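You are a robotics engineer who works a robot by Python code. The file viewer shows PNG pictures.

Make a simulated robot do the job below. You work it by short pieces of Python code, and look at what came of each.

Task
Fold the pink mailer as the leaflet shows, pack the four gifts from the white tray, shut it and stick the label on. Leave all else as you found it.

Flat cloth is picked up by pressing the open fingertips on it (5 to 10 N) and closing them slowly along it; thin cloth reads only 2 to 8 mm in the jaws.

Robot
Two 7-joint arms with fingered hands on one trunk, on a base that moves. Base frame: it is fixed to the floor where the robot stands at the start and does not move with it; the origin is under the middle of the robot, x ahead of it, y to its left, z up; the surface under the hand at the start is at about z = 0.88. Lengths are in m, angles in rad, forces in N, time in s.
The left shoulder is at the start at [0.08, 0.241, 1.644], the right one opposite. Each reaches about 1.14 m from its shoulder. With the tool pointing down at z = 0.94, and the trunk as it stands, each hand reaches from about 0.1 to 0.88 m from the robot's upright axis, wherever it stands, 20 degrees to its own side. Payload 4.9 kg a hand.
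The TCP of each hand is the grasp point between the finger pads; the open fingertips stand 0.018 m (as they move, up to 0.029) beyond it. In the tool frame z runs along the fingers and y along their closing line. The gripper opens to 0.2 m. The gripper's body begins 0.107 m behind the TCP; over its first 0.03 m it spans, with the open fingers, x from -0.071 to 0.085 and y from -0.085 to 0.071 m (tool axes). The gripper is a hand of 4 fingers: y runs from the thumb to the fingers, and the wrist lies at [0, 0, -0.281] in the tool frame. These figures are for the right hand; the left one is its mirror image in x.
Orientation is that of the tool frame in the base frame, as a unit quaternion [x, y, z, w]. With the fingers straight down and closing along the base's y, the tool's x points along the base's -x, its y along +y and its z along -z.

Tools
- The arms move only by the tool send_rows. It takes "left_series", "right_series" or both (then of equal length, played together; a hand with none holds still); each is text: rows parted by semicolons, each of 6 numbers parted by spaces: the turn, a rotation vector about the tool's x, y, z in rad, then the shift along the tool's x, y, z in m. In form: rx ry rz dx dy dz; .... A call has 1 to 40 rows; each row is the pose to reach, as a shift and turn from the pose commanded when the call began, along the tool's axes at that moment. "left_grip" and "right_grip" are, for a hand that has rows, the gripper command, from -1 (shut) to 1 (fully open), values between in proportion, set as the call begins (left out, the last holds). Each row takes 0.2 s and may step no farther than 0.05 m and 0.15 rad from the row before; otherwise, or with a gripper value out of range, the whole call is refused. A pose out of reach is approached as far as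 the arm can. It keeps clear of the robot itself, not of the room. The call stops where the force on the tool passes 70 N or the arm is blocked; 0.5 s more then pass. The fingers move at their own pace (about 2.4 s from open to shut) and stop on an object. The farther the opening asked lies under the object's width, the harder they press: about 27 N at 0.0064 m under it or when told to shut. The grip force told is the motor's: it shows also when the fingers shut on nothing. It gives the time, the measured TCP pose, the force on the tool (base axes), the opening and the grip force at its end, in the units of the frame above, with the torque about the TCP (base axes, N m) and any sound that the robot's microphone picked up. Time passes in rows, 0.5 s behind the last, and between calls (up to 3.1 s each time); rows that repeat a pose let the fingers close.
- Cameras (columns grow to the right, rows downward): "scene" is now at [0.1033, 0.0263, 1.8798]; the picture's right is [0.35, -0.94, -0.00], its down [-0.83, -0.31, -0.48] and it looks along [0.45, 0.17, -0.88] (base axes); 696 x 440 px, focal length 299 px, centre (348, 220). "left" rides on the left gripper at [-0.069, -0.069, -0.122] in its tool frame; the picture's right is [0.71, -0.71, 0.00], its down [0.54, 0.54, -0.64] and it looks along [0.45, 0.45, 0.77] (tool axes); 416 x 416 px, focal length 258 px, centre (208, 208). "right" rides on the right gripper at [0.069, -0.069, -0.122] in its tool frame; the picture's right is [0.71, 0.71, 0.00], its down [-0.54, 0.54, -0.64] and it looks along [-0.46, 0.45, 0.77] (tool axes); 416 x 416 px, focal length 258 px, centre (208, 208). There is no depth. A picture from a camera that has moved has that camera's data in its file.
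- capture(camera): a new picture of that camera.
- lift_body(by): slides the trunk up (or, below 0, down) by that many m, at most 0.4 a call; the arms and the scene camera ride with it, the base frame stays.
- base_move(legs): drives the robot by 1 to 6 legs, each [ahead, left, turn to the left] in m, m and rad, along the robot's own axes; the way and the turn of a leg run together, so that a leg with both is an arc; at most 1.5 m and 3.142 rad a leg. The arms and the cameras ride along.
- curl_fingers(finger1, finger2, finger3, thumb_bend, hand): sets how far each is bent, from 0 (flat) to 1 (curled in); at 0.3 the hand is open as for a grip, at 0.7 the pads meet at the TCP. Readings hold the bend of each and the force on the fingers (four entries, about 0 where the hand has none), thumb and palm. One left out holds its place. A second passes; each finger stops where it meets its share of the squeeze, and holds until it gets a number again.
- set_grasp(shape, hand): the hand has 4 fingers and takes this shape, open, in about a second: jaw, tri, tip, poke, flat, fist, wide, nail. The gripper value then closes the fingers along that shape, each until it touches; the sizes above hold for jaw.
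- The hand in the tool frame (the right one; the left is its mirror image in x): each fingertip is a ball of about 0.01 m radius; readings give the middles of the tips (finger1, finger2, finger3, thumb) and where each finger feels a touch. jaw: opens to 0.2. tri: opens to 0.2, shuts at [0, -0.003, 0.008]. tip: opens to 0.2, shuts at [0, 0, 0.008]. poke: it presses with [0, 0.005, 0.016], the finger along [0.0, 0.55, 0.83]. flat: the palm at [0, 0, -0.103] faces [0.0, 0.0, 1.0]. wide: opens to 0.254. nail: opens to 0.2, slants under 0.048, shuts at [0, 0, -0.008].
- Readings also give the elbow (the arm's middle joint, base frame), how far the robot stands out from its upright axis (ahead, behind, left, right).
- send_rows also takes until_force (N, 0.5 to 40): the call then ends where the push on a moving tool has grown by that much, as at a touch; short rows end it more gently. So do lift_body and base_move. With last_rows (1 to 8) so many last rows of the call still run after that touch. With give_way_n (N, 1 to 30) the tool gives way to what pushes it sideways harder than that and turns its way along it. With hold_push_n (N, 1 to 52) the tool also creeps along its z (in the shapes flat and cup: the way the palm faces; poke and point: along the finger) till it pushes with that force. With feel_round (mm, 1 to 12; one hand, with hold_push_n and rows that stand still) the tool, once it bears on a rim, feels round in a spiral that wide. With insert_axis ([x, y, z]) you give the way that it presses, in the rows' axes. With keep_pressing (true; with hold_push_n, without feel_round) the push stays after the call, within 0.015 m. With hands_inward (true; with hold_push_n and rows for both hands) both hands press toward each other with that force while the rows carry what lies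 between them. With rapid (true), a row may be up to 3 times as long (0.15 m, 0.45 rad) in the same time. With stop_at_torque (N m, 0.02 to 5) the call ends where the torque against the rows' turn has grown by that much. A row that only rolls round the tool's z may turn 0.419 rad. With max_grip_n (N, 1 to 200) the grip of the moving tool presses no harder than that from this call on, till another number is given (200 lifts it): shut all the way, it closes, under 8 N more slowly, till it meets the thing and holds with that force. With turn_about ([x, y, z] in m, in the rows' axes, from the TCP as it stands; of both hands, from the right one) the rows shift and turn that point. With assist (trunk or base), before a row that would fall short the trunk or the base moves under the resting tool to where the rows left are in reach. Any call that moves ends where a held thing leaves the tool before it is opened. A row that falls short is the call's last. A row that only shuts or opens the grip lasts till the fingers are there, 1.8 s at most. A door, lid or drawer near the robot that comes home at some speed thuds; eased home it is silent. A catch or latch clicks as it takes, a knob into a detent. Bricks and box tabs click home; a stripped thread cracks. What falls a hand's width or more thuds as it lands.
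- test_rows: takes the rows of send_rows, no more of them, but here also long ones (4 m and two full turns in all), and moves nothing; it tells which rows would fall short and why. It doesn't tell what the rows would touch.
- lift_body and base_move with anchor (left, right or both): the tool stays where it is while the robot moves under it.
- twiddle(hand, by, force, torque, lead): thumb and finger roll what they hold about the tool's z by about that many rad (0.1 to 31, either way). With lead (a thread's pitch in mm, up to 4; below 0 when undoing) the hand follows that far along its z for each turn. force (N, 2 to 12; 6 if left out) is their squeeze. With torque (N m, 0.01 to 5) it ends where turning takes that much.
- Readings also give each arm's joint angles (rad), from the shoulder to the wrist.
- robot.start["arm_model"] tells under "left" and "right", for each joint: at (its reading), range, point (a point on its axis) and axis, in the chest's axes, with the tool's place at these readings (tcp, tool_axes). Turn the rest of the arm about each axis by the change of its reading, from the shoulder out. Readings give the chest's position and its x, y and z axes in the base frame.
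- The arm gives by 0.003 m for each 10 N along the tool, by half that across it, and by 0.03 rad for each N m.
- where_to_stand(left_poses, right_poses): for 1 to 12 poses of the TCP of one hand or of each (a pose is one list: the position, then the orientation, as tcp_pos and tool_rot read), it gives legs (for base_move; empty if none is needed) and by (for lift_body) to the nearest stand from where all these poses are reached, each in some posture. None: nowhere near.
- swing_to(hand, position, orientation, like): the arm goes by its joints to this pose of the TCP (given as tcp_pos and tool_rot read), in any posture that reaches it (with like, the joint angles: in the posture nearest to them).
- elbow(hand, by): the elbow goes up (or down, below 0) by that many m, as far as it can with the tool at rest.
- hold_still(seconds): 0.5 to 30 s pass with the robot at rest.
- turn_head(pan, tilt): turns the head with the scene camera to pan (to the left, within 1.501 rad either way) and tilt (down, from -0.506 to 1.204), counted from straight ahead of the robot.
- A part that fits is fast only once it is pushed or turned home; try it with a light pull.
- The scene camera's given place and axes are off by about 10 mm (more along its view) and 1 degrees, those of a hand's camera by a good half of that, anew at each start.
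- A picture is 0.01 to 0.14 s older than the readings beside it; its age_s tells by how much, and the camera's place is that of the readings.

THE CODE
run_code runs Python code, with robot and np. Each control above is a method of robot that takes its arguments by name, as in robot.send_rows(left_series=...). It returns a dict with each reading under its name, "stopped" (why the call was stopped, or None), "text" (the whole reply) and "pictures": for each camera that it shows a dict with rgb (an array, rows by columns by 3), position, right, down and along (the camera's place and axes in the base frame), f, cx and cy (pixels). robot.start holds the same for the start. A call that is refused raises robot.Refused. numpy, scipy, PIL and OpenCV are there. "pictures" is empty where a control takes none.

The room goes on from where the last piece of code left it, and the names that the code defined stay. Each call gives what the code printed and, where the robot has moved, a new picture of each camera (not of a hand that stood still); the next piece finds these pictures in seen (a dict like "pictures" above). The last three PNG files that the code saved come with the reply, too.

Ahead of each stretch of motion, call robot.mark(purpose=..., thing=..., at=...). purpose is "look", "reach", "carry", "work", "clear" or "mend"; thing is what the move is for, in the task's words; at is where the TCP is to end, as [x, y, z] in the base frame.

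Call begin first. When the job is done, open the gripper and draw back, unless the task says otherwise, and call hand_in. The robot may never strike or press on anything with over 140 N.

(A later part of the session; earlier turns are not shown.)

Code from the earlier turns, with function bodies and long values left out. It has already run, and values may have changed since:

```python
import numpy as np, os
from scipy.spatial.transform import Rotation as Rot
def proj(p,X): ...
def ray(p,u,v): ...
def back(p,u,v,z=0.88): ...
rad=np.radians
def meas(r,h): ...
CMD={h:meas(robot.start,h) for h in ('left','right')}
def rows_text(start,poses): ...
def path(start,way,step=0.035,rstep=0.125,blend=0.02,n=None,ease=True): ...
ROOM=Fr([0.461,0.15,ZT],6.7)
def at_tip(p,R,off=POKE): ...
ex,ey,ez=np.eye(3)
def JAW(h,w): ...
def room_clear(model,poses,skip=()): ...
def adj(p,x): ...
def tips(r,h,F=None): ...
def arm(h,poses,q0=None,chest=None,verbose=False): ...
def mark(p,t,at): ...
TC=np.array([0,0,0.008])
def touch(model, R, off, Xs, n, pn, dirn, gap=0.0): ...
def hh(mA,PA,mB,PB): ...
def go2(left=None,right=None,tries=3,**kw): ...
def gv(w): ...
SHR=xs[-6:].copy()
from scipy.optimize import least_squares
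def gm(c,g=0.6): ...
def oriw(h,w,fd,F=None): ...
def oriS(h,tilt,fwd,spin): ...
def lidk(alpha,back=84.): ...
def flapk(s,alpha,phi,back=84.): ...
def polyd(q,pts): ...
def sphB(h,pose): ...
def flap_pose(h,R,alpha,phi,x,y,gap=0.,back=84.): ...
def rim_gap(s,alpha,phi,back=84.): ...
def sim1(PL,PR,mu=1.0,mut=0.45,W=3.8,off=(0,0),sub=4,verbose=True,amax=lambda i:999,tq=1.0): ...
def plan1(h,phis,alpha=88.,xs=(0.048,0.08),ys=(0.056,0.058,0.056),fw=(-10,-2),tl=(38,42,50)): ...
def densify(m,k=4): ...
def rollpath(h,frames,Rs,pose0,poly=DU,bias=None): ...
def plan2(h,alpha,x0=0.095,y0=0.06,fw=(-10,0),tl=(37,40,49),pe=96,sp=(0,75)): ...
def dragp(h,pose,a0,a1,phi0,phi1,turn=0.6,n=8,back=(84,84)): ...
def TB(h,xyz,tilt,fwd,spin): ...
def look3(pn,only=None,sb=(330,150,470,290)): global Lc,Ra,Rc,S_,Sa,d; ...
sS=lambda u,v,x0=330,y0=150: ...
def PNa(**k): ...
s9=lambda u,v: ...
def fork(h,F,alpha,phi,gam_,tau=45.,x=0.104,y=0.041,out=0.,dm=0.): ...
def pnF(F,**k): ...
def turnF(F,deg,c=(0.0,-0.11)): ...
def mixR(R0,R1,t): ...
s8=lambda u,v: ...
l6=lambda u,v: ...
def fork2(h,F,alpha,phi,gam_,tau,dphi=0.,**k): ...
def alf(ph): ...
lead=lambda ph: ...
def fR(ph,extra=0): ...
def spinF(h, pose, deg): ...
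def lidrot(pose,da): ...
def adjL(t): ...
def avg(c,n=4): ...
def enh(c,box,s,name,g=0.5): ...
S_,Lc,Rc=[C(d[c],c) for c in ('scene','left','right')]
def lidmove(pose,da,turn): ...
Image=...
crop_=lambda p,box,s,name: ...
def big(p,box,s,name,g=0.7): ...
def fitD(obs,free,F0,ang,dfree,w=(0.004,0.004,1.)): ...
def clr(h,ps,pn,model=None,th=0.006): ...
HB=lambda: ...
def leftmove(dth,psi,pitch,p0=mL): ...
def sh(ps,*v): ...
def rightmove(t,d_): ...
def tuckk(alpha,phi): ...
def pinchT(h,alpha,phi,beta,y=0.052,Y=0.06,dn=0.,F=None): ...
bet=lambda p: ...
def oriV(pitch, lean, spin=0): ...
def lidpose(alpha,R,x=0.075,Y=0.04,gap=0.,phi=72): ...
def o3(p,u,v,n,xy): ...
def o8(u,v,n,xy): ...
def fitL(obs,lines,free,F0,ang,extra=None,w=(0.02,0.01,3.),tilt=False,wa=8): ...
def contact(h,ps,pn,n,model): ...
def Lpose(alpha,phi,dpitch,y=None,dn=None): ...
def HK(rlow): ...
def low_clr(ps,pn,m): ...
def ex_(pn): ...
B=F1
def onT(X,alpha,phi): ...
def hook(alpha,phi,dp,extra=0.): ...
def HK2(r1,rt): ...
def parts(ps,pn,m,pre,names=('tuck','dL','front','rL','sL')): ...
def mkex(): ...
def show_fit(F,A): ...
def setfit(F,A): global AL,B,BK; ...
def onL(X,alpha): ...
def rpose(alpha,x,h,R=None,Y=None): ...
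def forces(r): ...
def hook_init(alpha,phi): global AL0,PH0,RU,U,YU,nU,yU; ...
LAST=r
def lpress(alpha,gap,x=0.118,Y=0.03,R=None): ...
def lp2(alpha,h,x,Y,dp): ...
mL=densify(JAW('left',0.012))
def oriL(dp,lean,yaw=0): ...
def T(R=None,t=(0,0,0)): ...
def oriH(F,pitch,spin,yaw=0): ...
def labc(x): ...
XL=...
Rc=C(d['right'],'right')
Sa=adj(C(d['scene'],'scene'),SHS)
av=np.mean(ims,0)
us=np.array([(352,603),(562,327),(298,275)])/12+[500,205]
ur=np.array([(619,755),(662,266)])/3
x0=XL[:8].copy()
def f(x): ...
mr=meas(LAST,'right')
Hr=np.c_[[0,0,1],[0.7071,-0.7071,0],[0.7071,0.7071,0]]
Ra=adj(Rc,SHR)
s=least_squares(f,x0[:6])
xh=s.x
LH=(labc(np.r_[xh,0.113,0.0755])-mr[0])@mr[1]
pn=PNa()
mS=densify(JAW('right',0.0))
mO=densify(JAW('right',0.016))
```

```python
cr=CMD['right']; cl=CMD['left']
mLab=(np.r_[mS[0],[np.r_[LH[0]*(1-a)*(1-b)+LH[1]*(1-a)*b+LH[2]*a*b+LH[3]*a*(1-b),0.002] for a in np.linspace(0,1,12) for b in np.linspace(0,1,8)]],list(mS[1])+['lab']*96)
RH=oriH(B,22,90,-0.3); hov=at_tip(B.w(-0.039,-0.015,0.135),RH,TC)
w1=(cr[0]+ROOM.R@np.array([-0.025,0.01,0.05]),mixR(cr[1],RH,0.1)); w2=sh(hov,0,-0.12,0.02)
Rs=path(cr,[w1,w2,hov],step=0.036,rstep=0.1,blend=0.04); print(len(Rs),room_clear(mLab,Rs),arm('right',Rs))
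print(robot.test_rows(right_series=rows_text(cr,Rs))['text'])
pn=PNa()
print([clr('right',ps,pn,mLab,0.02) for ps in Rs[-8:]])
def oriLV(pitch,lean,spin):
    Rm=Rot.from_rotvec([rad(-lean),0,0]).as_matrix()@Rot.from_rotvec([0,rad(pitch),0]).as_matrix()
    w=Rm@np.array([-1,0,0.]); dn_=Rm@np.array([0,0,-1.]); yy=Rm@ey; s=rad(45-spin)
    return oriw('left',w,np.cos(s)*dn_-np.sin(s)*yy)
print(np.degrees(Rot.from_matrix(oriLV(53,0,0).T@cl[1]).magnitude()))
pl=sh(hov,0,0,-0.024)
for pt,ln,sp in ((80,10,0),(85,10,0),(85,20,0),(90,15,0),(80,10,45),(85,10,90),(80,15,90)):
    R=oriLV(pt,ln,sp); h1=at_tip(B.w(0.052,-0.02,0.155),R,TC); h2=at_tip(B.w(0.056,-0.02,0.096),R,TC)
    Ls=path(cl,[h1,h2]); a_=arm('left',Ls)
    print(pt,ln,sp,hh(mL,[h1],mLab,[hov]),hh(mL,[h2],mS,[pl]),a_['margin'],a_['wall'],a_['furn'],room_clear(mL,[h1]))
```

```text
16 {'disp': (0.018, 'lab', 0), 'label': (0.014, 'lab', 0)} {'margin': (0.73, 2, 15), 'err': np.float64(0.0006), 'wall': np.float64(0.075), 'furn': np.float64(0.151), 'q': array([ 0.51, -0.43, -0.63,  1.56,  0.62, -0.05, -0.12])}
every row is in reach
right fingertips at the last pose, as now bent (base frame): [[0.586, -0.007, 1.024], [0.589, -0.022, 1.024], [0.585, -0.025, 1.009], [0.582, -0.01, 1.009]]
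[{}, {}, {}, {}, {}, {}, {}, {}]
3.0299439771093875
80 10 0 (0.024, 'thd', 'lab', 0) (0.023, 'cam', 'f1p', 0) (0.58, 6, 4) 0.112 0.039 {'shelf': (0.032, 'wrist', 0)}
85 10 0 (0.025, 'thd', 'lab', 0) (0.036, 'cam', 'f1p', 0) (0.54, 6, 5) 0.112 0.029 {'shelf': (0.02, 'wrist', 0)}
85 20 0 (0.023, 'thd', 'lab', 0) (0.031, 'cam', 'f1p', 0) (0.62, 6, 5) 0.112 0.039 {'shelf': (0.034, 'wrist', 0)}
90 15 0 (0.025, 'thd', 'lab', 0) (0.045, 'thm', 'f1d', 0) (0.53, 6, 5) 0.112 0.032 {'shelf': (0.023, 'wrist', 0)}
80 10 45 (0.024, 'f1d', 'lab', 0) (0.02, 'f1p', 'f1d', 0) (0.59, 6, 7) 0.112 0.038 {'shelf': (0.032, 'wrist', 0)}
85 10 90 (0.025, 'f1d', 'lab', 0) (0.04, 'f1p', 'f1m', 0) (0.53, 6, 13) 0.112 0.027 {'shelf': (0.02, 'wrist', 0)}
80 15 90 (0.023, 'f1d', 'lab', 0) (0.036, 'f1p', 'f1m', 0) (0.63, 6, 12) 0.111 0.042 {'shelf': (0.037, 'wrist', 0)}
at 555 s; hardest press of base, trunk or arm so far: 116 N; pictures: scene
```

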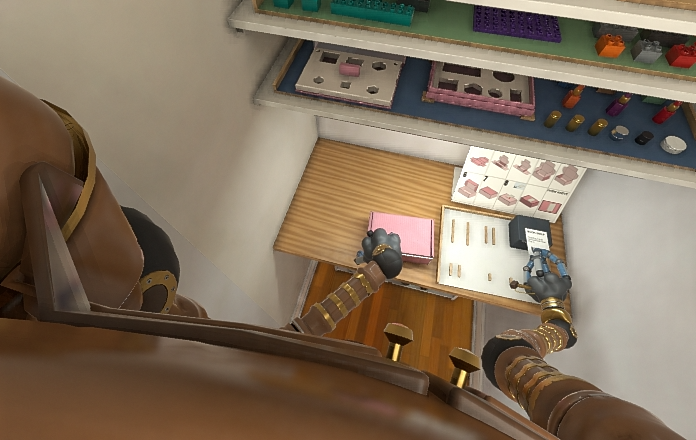

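```python
RLp=oriLV(82,20,0); h1=at_tip(B.w(0.05,-0.016,0.152),RLp,TC)
wl=(cl[0]+B.R@np.array([-0.004,0,0.062]),mixR(cl[1],RLp,0.2))
Ls=path(cl,[wl,h1],n=13,blend=0.03)
for k,ps in enumerate(Ls[:8]):
    t=0.2*(k+1); r1=max(0.016,0.09-0.05*t); rt=max(0.016,0.078-0.05*t)
    print(k,B.b(ps[0]).round(3),clr('left',ps,pn,HK2(r1,rt),0.012),clr('left',ps,pn,HK2(0.09,0.078),0.012))
g=hh(mL,Ls,mLab,Rs); a_=arm('left',Ls); rc=room_clear(mL,Ls); print(g,a_,rc)
assert g[0]>0.015 and a_['margin'][0]>0.2 and a_['furn']>0.03 and a_['wall']>0.03
```

```text
0 [-0.055  0.078  0.112] {('front', 'f1d'): 0.0022, ('front', 'thd'): 0.0002, ('tuck', 'f1d'): 0.0113, ('sL', 'thd'): 0.0042, ('rL', 'thd'): 0.0076, ('iL', 'thd'): 0.0104} {('front', 'f1d'): 0.0081, ('front', 'thd'): 0.0096}
1 [-0.056  0.078  0.128] {('front', 'f1d'): 0.0041, ('front', 'thd'): 0.0074, ('sL', 'thd'): 0.0088, ('rL', 'thd'): 0.0107, ('iL', 'thd'): 0.0114} {('front', 'f1d'): 0.0101}
2 [-0.056  0.077  0.145] {} {}
3 [-0.052  0.073  0.159] {} {}
4 [-0.043  0.065  0.164] {} {}
5 [-0.031  0.054  0.164] {} {}
6 [-0.018  0.044  0.163] {} {}
7 [-0.006  0.033  0.163] {} {}
(0.017, 'thd', 'lab', 14) {'margin': (0.64, 6, 12), 'err': np.float64(0.0), 'wall': np.float64(0.112), 'furn': np.float64(0.041), 'q': array([ 0.07,  0.24, -0.43,  1.46,  0.31, -1.37, -0.19])} {}
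at 555 s; hardest press of base, trunk or arm so far: 116 N; pictures: none, as the robot has not moved
```

```python
w0=(cl[0]+B.R@np.array([-0.02,0,0.022]),mixR(cl[1],RLp,0.08)); wl=(cl[0]+B.R@np.array([-0.012,-0.005,0.066]),mixR(cl[1],RLp,0.25))
Ls=path(cl,[w0,wl,h1],n=11,blend=0.02,ease=False)
for k,ps in enumerate(Ls[:5]):
    t=0.2*(k+1)+0.2; r1=max(0.016,0.09-0.045*t); rt=max(0.016,0.078-0.045*t)
    print(k,B.b(ps[0]).round(3),clr('left',ps,pn,HK2(r1,rt),0.012))
    assert not clr('left',ps,pn,HK2(r1,rt),0.004)
g=hh(mL,Ls,mLab,Rs); a_=arm('left',Ls); print(g,a_)
assert g[0]>0.015 and a_['margin'][0]>0.2 and a_['furn']>0.03 and a_['wall']>0.03
mark('carry','label',hov[0])
r=go2(Ls,Rs,left_grip=gv(0.012)); print(r['stopped'],r['left_force'],r['right_force'],r['right_grip_width'],r['right_finger forces'],r['right_joint angles'])
print('right tips',[B.b(x_).round(4) for x_ in tips(r,'right')]); print('left tips',[B.b(x_).round(4) for x_ in tips(r,'left')])
look3(PNa(),only=('lid','rR','rL'))
```

```text
0 [-0.066  0.077  0.118] {('front', 'f1d'): 0.0093, ('front', 'thd'): 0.006, ('sL', 'thd'): 0.0109}
1 [-0.071  0.076  0.136] {}
2 [-0.068  0.074  0.155] {}
3 [-0.058  0.067  0.168] {}
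4 [-0.043  0.055  0.167] {}
(0.017, 'thd', 'lab', 14) {'margin': (0.64, 6, 10), 'err': np.float64(0.0), 'wall': np.float64(0.111), 'furn': np.float64(0.041), 'q': array([ 0.07,  0.24, -0.43,  1.46,  0.31, -1.37, -0.19])}
None [-0.2, -1.0, -0.2] [-0.2, 0.8, 1.1] 0.0002 [10.8, 10.4, 0.0, 0.0, 16.5, 0.0] [-0.953, -0.305, 0.22, 1.564, 1.874, 0.471, -0.85]
right tips [array([-0.0363, -0.0066,  0.1421]), array([-0.0368, -0.0218,  0.1431]), array([-0.0422, -0.0233,  0.1284]), array([-0.0424, -0.0083,  0.1295])]
left tips [array([ 0.0387, -0.0252,  0.1532]), array([ 0.0602, -0.0235,  0.1552]), array([ 0.0594, -0.0032,  0.1485]), array([ 0.0384, -0.0041,  0.1452])]
at 559 s; hardest press of base, trunk or arm so far: 116 N; pictures: scene, right, left, s.png, r.png, l.png
```

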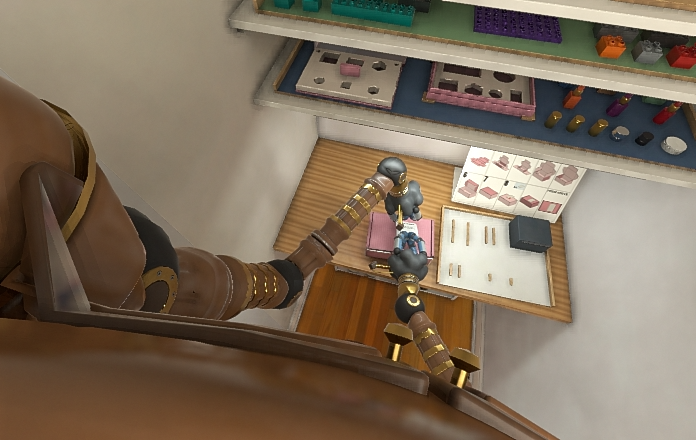

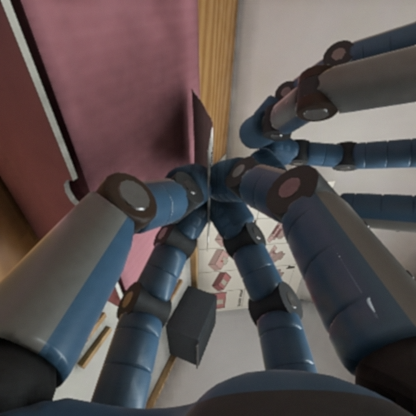

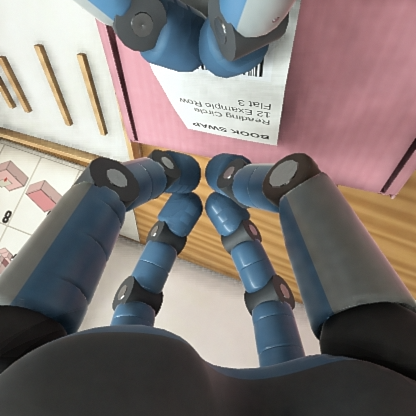

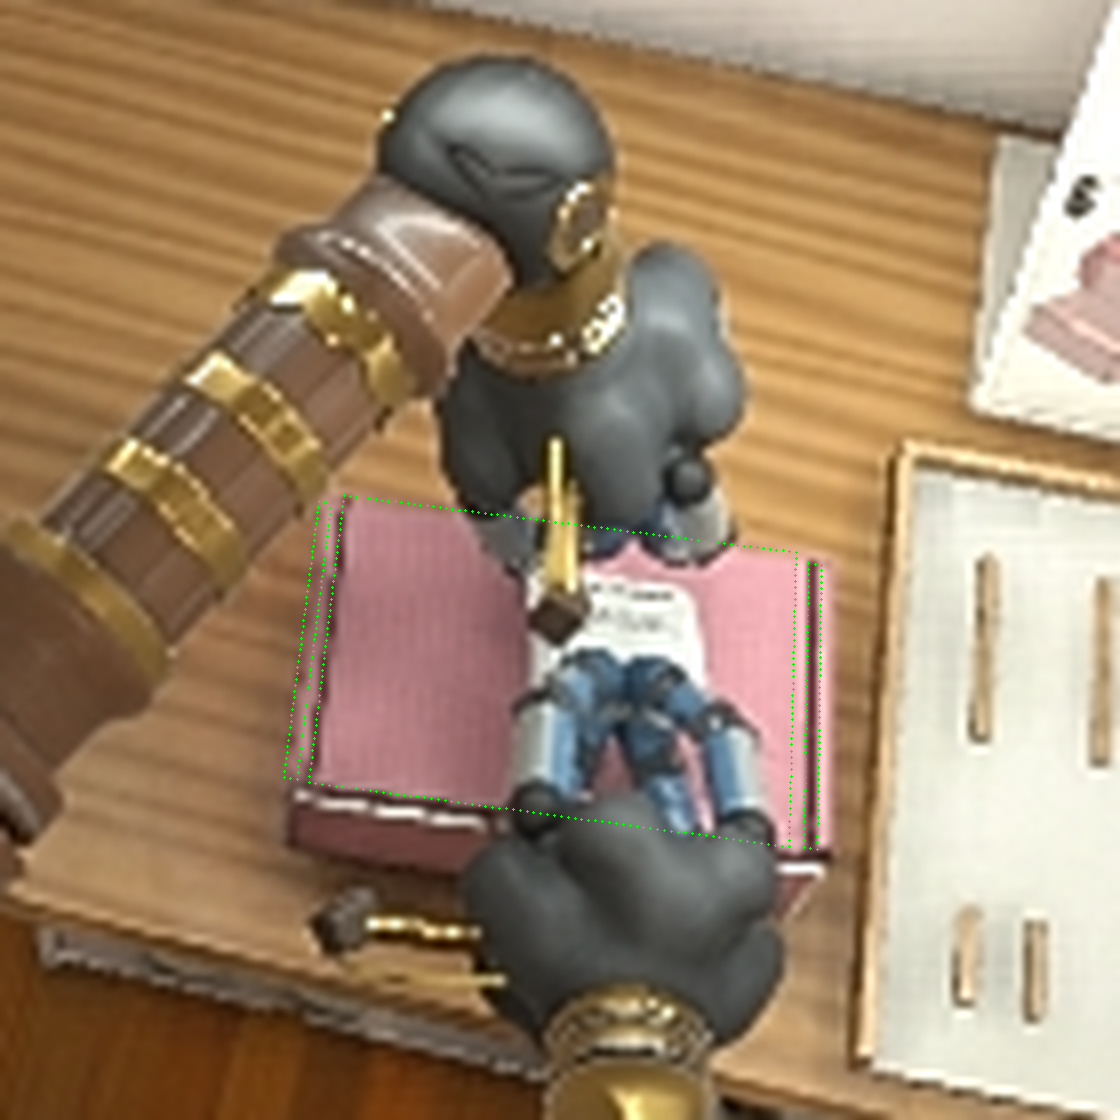

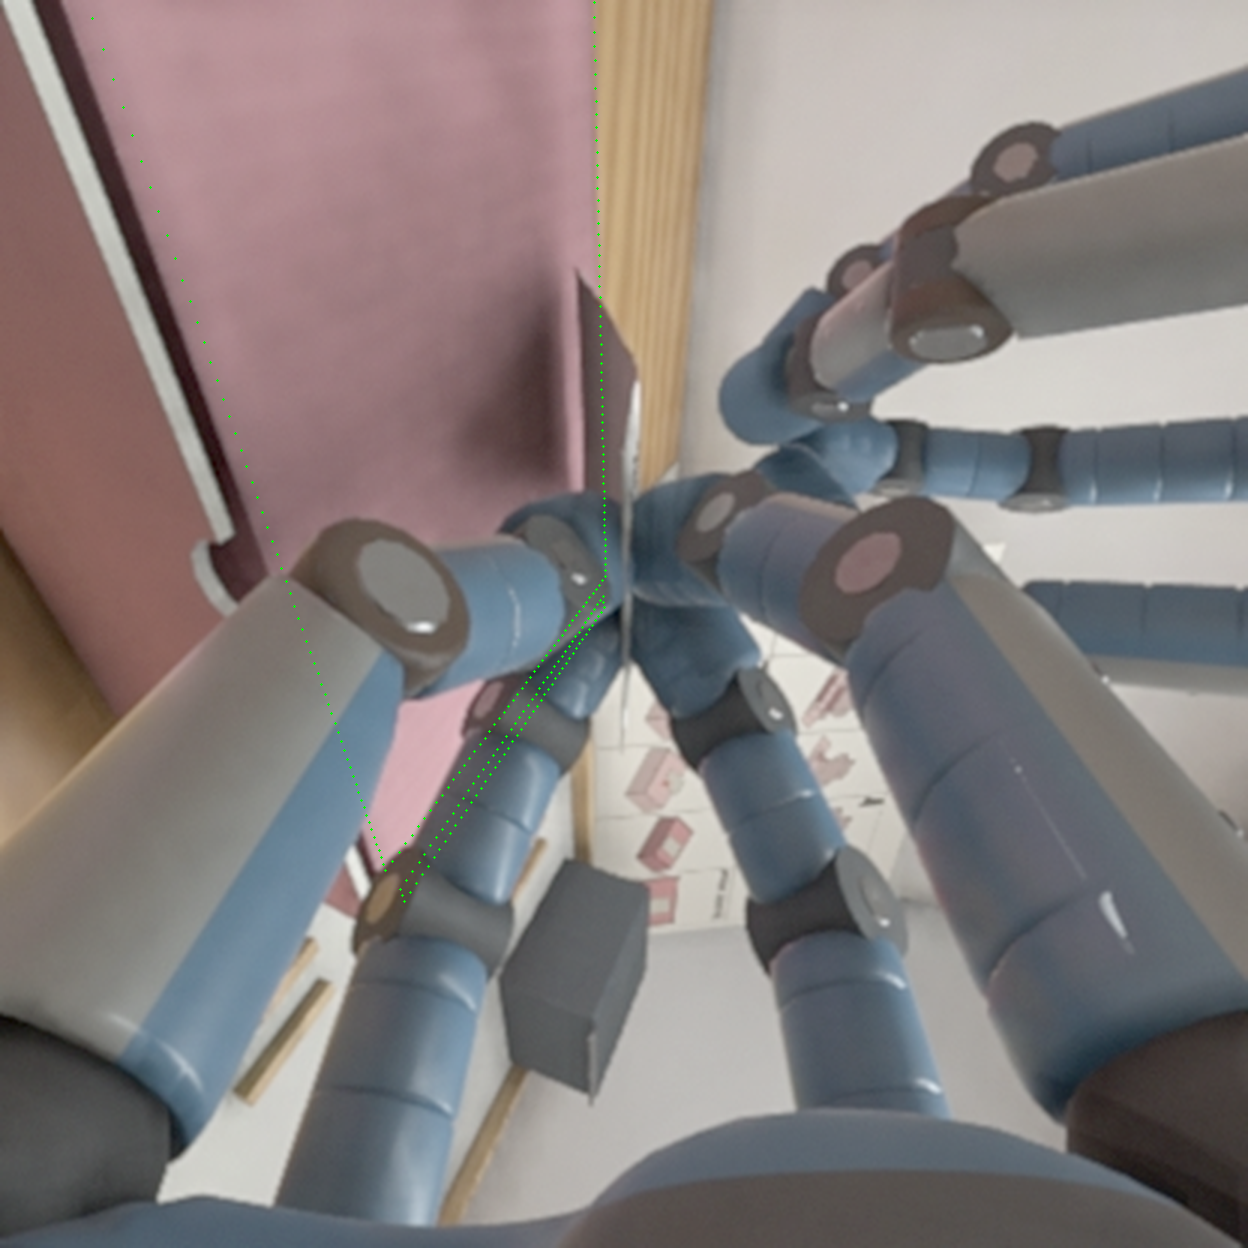

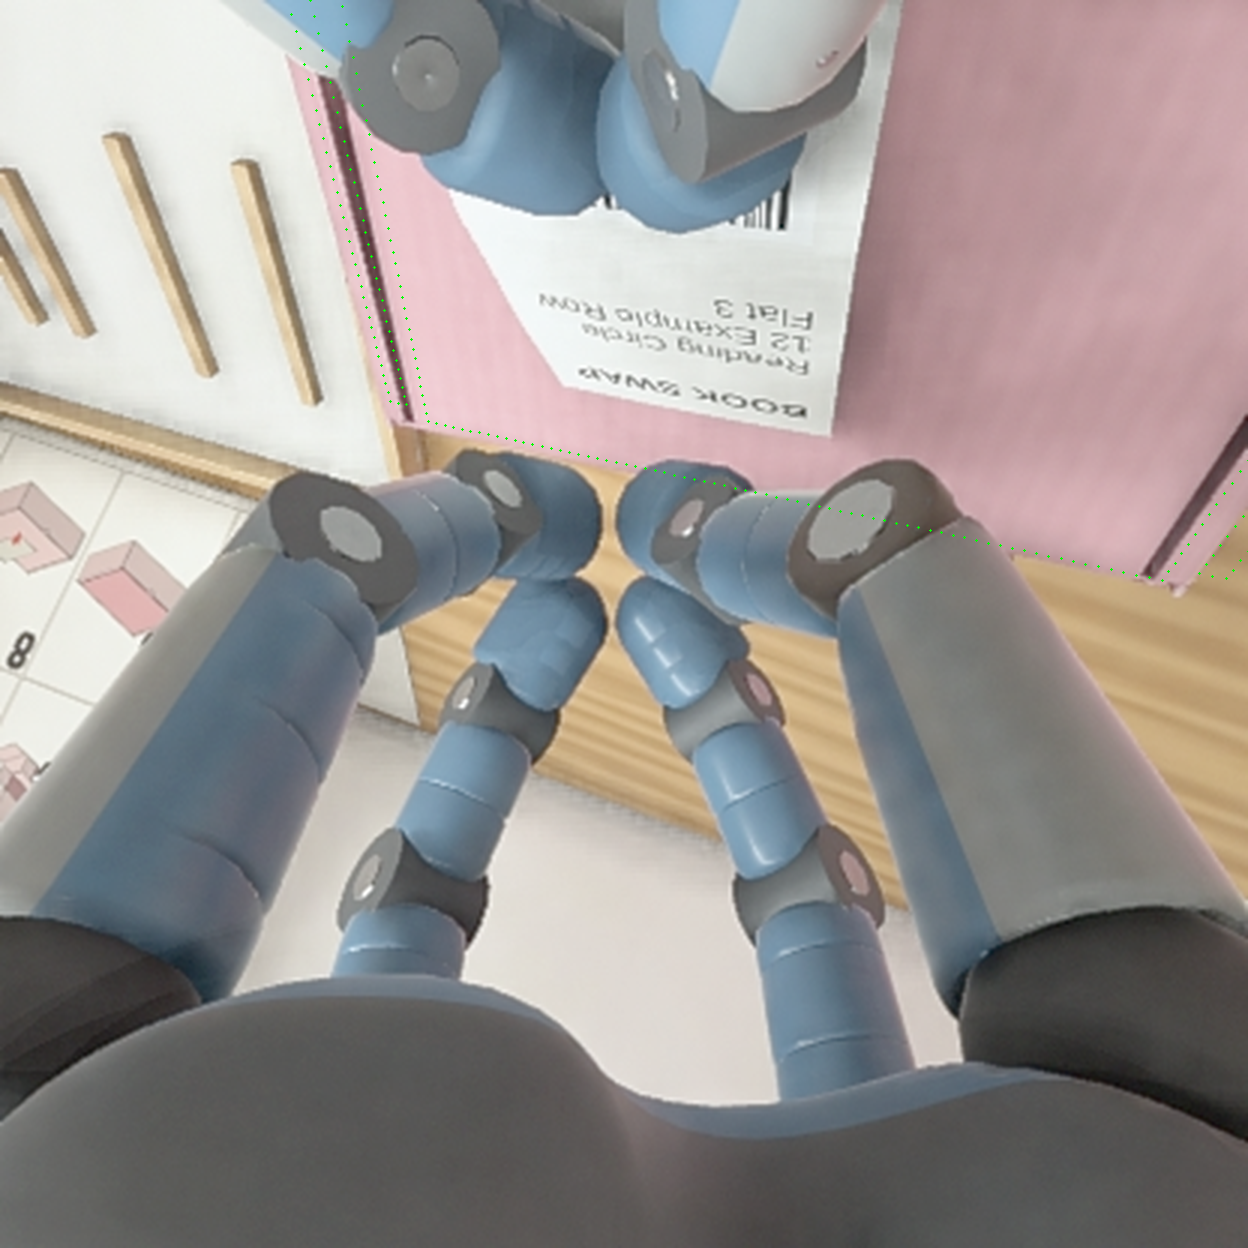

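```python
def tri(obs):
    A_=np.zeros((3,3)); b_=np.zeros(3)
    for p,u,v,w in obs:
        d_=ray(p,u,v); d_=d_/np.linalg.norm(d_); P_=(np.eye(3)-np.outer(d_,d_))*w; A_+=P_; b_+=P_@p['position']
    X=np.linalg.solve(A_,b_); return B.b(X).round(4),[(proj(p,X)-[u,v]).round(1) for p,u,v,w in obs]
print('FL',tri([(Lc,832/3,435/3,1),(Ra,577/3,268/3,1)]))
print('FR',tri([(Lc,565/3,385/3,1),(Sa,*s8(693,592),0.5)]))
for z in (0.081,0.085,0.09):
    print(z,'L: FL',B.b(back(Lc,832/3,435/3,B.c[2]+z)).round(4),'FR',B.b(back(Lc,565/3,385/3,B.c[2]+z)).round(4),'R: FL',B.b(back(Ra,577/3,268/3,B.c[2]+z)).round(4),'S: FR',B.b(back(Sa,*s8(693,592),B.c[2]+z)).round(4))
print('lid in L: BL',B.b(back(Lc,1143/3,573/3,B.c[2]+0.081)).round(4),'BR',B.b(back(Lc,414/3,421/3,B.c[2]+0.081)).round(4),'R edge',B.b(back(Lc,338/3,82/3,B.c[2]+0.08)).round(4))
big(Rc,(160,70,240,200),9,'t.png',0.7)
big(Lc,(130,0,320,170),6,'u.png',1.6)
print(B.b(Lc['position']),B.b(Ra['position']))
```

```text
FL (array([0.0518, 0.0181, 0.0838]), [array([0.6, 0.4]), array([-0.2,  0.7])])
FR (array([ 0.0542, -0.0594,  0.0779]), [array([-0.4, -1.9]), array([-0.2, -0.8])])
0.081 L: FL [0.0533 0.0175 0.081 ] FR [ 0.0539 -0.0578  0.081 ] R: FL [0.0581 0.0168 0.081 ] S: FR [ 0.049  -0.0597  0.081 ]
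0.085 L: FL [0.0507 0.0176 0.085 ] FR [ 0.0513 -0.0559  0.085 ] R: FL [0.0496 0.0193 0.085 ] S: FR [ 0.0468 -0.0589  0.085 ]
0.09 L: FL [0.0474 0.0178 0.09  ] FR [ 0.048  -0.0537  0.09  ] R: FL [0.0389 0.0223 0.09  ] S: FR [ 0.044 -0.058  0.09 ]
lid in L: BL [0.0757 0.1017 0.081 ] BR [ 0.0777 -0.1118  0.081 ] R edge [-0.0137 -0.1116  0.08  ]
[-0.06358886  0.02441883  0.26055003] [-0.15932708  0.0794632   0.18299439]
at 559 s; hardest press of base, trunk or arm so far: 116 N; pictures: t.png, u.png
```

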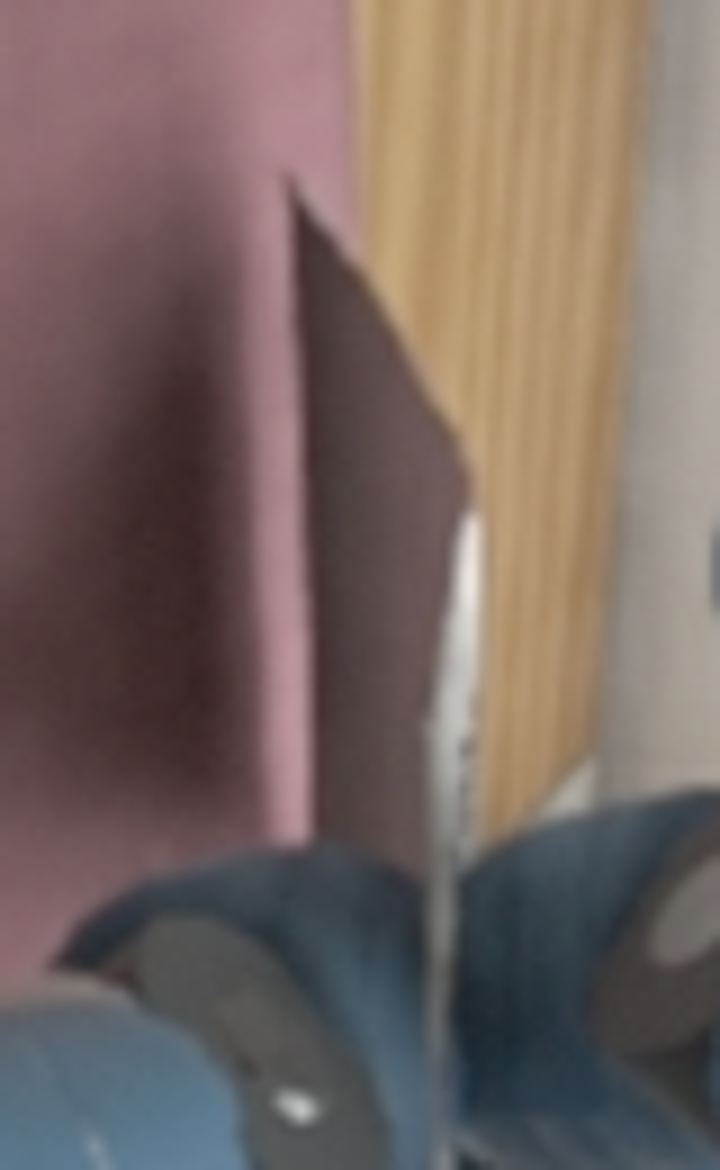

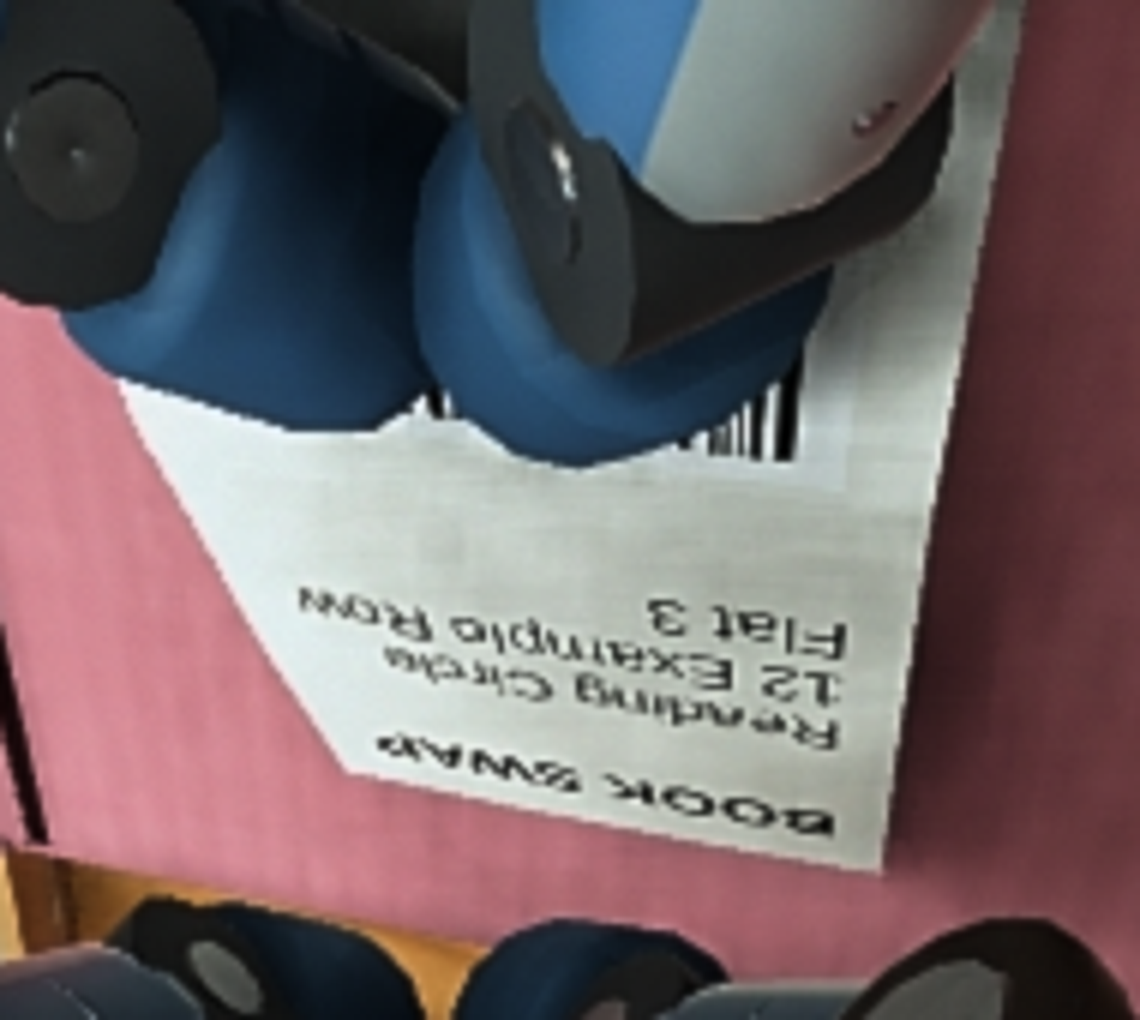

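```python
cr=CMD['right']; cl=CMD['left']
RH2=oriH(B,21,90,-0.3)
Rs=[at_tip(B.w(x_,y_,z_),mixR(cr[1],RH2,t_),TC) for x_,y_,z_,t_ in ((-0.0365,-0.0155,0.1385,0),(-0.032,-0.016,0.1385,0.1),(-0.0315,-0.016,0.134,0.3),(-0.034,-0.016,0.126,0.5),(-0.0365,-0.016,0.118,0.8),(-0.038,-0.016,0.1125,1))]
THL=np.array(LAST['left_fingertips'])[3]
h2=at_tip(B.w(0.047,-0.02,0.107),RLp,THL)
Ls=[cl]+[(cl[0]+(h2[0]-cl[0])*t_,RLp) for t_ in (0.08,0.28,0.55,0.82,1)]
print(hh(mL,Ls,mS,Rs),clr('right',Rs[-1],PNa(),mS,0.01))
mark('carry','label',Rs[-1][0])
r=go2(Ls,Rs); print(r['stopped'],r['left_force'],r['right_force'],r['right_grip_width'],[l for l in r['text'].split('\n') if 'heard' in l])
print('right tips',[B.b(x_).round(4) for x_ in tips(r,'right')]); print('left tips',[B.b(x_).round(4) for x_ in tips(r,'left')])
look3(PNa(),only=('lid','rR','rL'))
```

```text
(0.032, 'thm', 'f1m', 2) {('front', 'thm'): 0.0085, ('front', 'f3m'): 0.0085, ('lid', 'thm'): 0.0078, ('lid', 'f3d'): 0.0088, ('lid', 'f3m'): 0.0078, ('lid', 'thd'): 0.0088, ('tuck', 'thm'): 0.0097, ('tuck', 'f3m'): 0.0096}
None [0.3, 0.2, 0.6] [0.4, -0.2, 0.1] 0.0002 []
right tips [array([-0.0355, -0.0076,  0.1189]), array([-0.0361, -0.0227,  0.1199]), array([-0.0414, -0.0243,  0.1051]), array([-0.0415, -0.0093,  0.1062])]
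left tips [array([ 0.0455, -0.0391,  0.1155]), array([ 0.067 , -0.0374,  0.1174]), array([ 0.0662, -0.0171,  0.1108]), array([ 0.0452, -0.018 ,  0.1076])]
at 561 s; hardest press of base, trunk or arm so far: 116 N; pictures: scene, right, left, s.png, r.png, l.png
```

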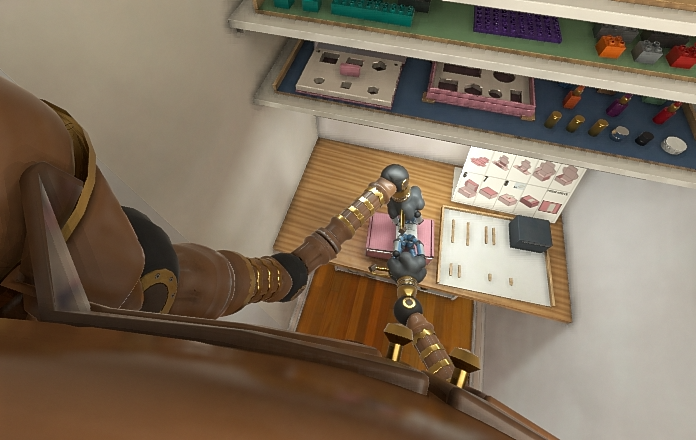

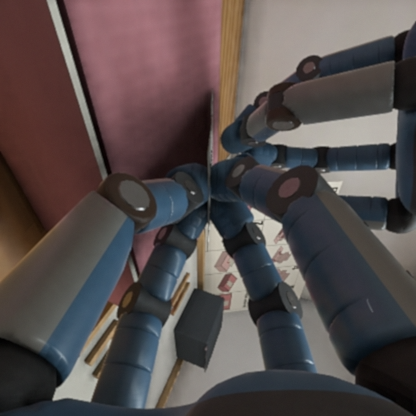

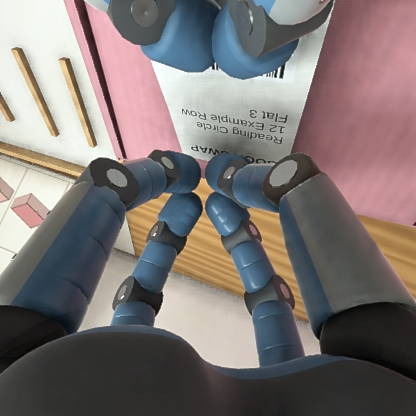

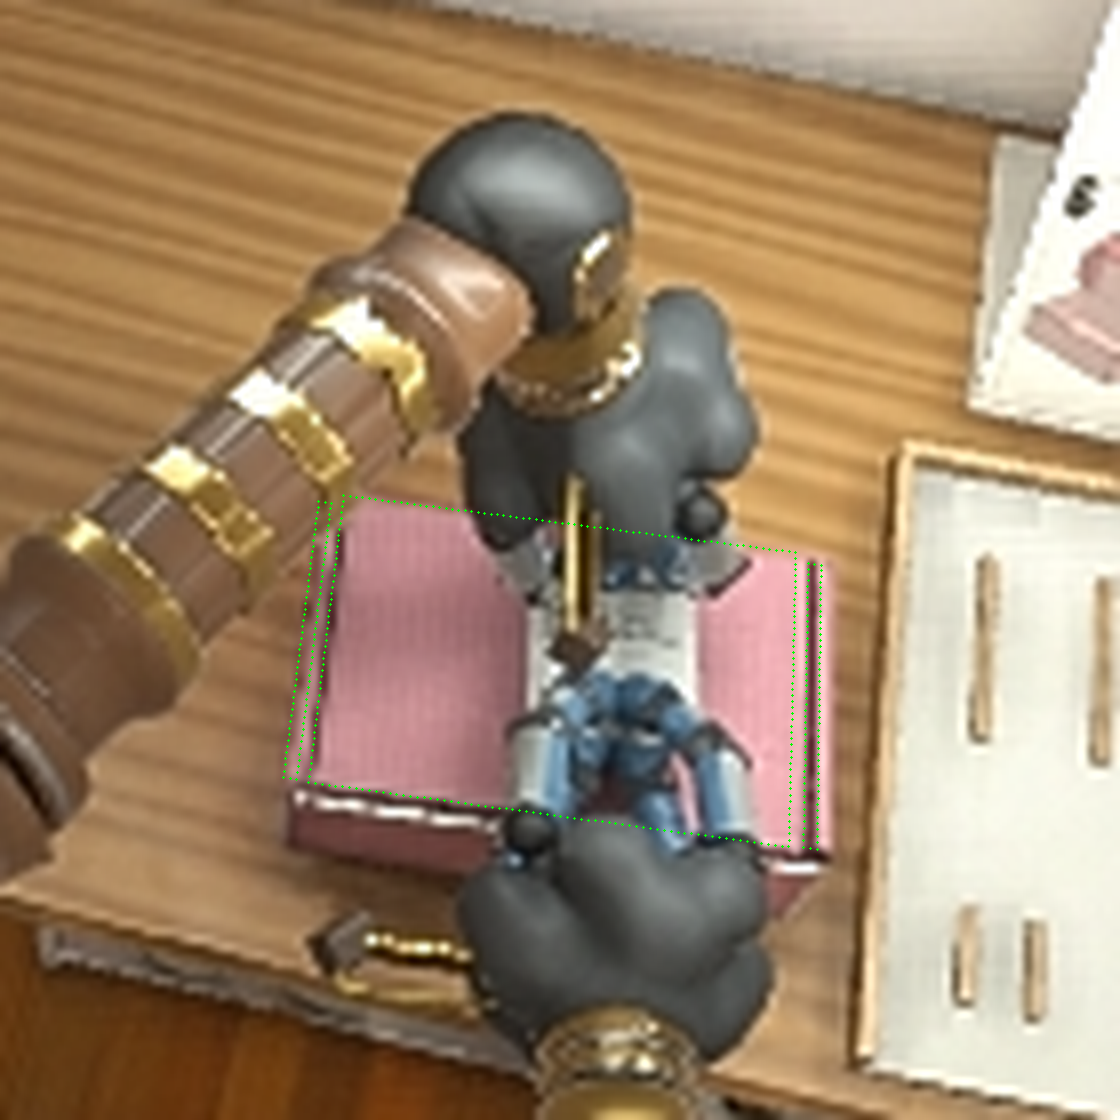

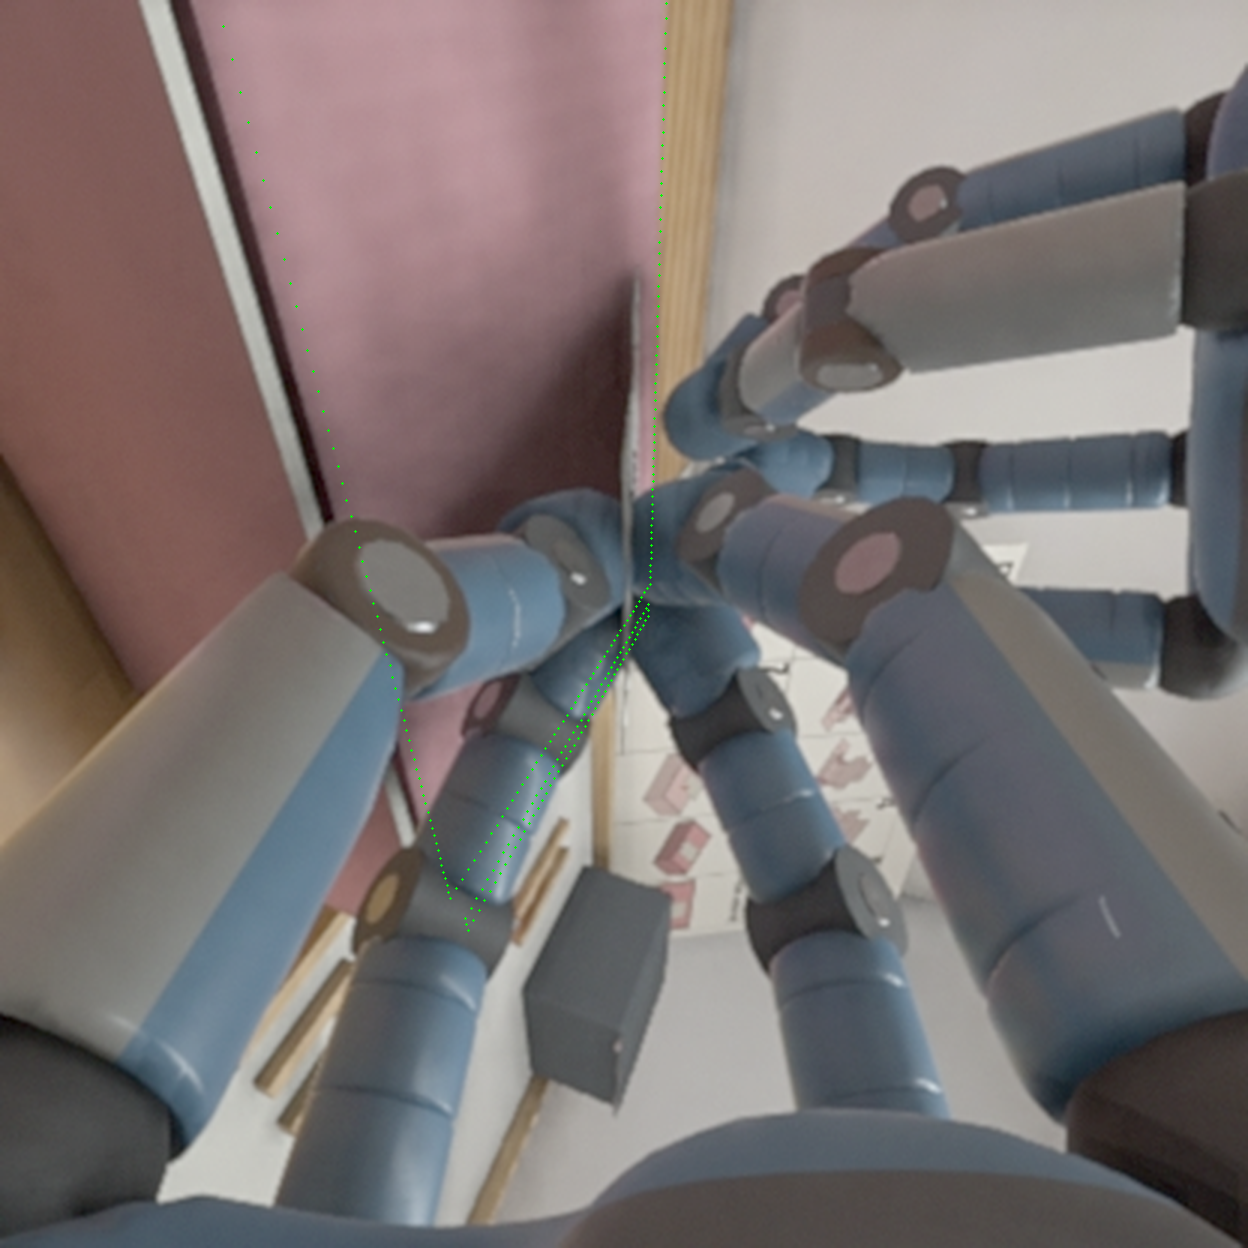

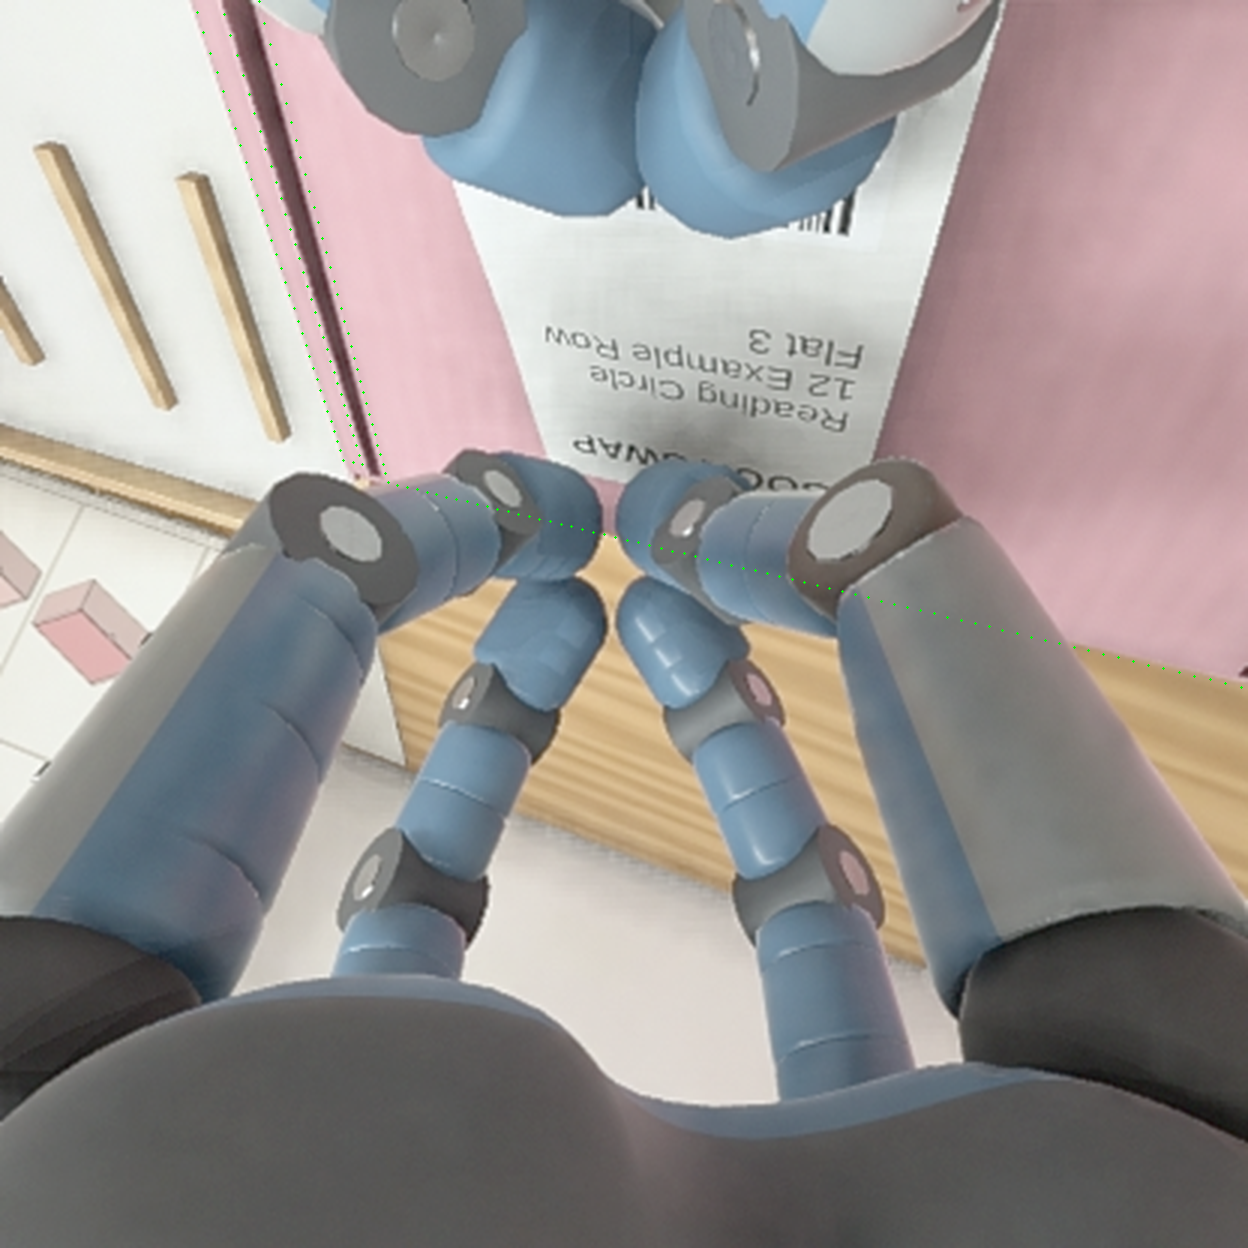

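```python
print('far',B.b(back(Lc,605/3,478/3,B.c[2]+0.081)).round(4),'lid back',B.b(back(Lc,605/3,535/3,B.c[2]+0.081)).round(4),B.b(back(Lc,1200/3,673/3,B.c[2]+0.081)).round(4))
def onplane(p,u,v,X0,n):
    d_=ray(p,u,v); return B.b(p['position']+d_*((X0-p['position'])@n)/(d_@n)).round(4)
X0=B.w(0.060,0,0.081); X1=B.w(-0.0387,0,0.1125); t_=X1-X0; nl=np.cross(t_,B.R[:,1])
for u,v in ((876,455),(935,248),(1003,5),(545,452),(500,318),(455,185)): print((u,v),onplane(Lc,u/3,v/3,X0,nl))
print('R cam FL',B.b(back(Ra,636/3,280/3,B.c[2]+0.081)).round(4))
print('lid right edge',B.b(back(Lc,382/3,478/3,B.c[2]+0.081)).round(4),B.b(back(Lc,258/3,5/3,B.c[2]+0.08)).round(4))
```

```text
far [ 0.0583 -0.0419  0.081 ] lid back [ 0.0765 -0.0423  0.081 ] [0.0752 0.0947 0.081 ]
(876, 455) [0.0313 0.0167 0.0902]
(935, 248) [-0.0118  0.0162  0.1039]
(1003, 5) [-0.0394  0.0157  0.1127]
(545, 452) [ 0.0527 -0.0561  0.0833]
(500, 318) [ 0.0142 -0.0568  0.0956]
(455, 185) [-0.0115 -0.0573  0.1038]
R cam FL [0.0535 0.0144 0.081 ]
lid right edge [ 0.0752 -0.1078  0.081 ] [-0.0276 -0.1059  0.08  ]
at 561 s; hardest press of base, trunk or arm so far: 116 N; pictures: none, as the robot has not moved
```

```python
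cl=CMD['left']
Ls=[sh(cl,0.001*min(k,3)/3,0,-0.004*k) for k in range(1,7)]
mark('work','label',Ls[-1][0])
r=go2(Ls,until_force=6); print(r['stopped'],r['left_force'],r['left_finger forces'],r['left_touch'] if 'left_touch' in r else '',r['right_force'],[l for l in r['text'].split('\n') if 'heard' in l])
print('left tips',[B.b(x_).round(4) for x_ in tips(r,'left')], B.b(CMD['left'][0]+CMD['left'][1]@THL).round(4))
look3(PNa(),only=('lid','rR','rL'))
```

```text
stopped in row 6 (left hand): the force on the tool changed by as much as was asked; the commanded pose now lies on the row's line, as far along as the tool got [-0.6, -0.4, 3.2] [0.0, 0.1, 0.0, 0.0, 3.1, 0.0] [None, None, None, [0.0065, -0.0155, 0.0186]] [-0.4, 0.0, -0.4] []
left tips [array([ 0.0494, -0.0404,  0.0984]), array([ 0.0708, -0.0387,  0.1004]), array([ 0.0714, -0.0179,  0.094 ]), array([ 0.0498, -0.0194,  0.0908])] [ 0.048  -0.02    0.0904]
at 563 s; hardest press of base, trunk or arm so far: 116 N; pictures: scene, left, s.png, r.png, l.png
```

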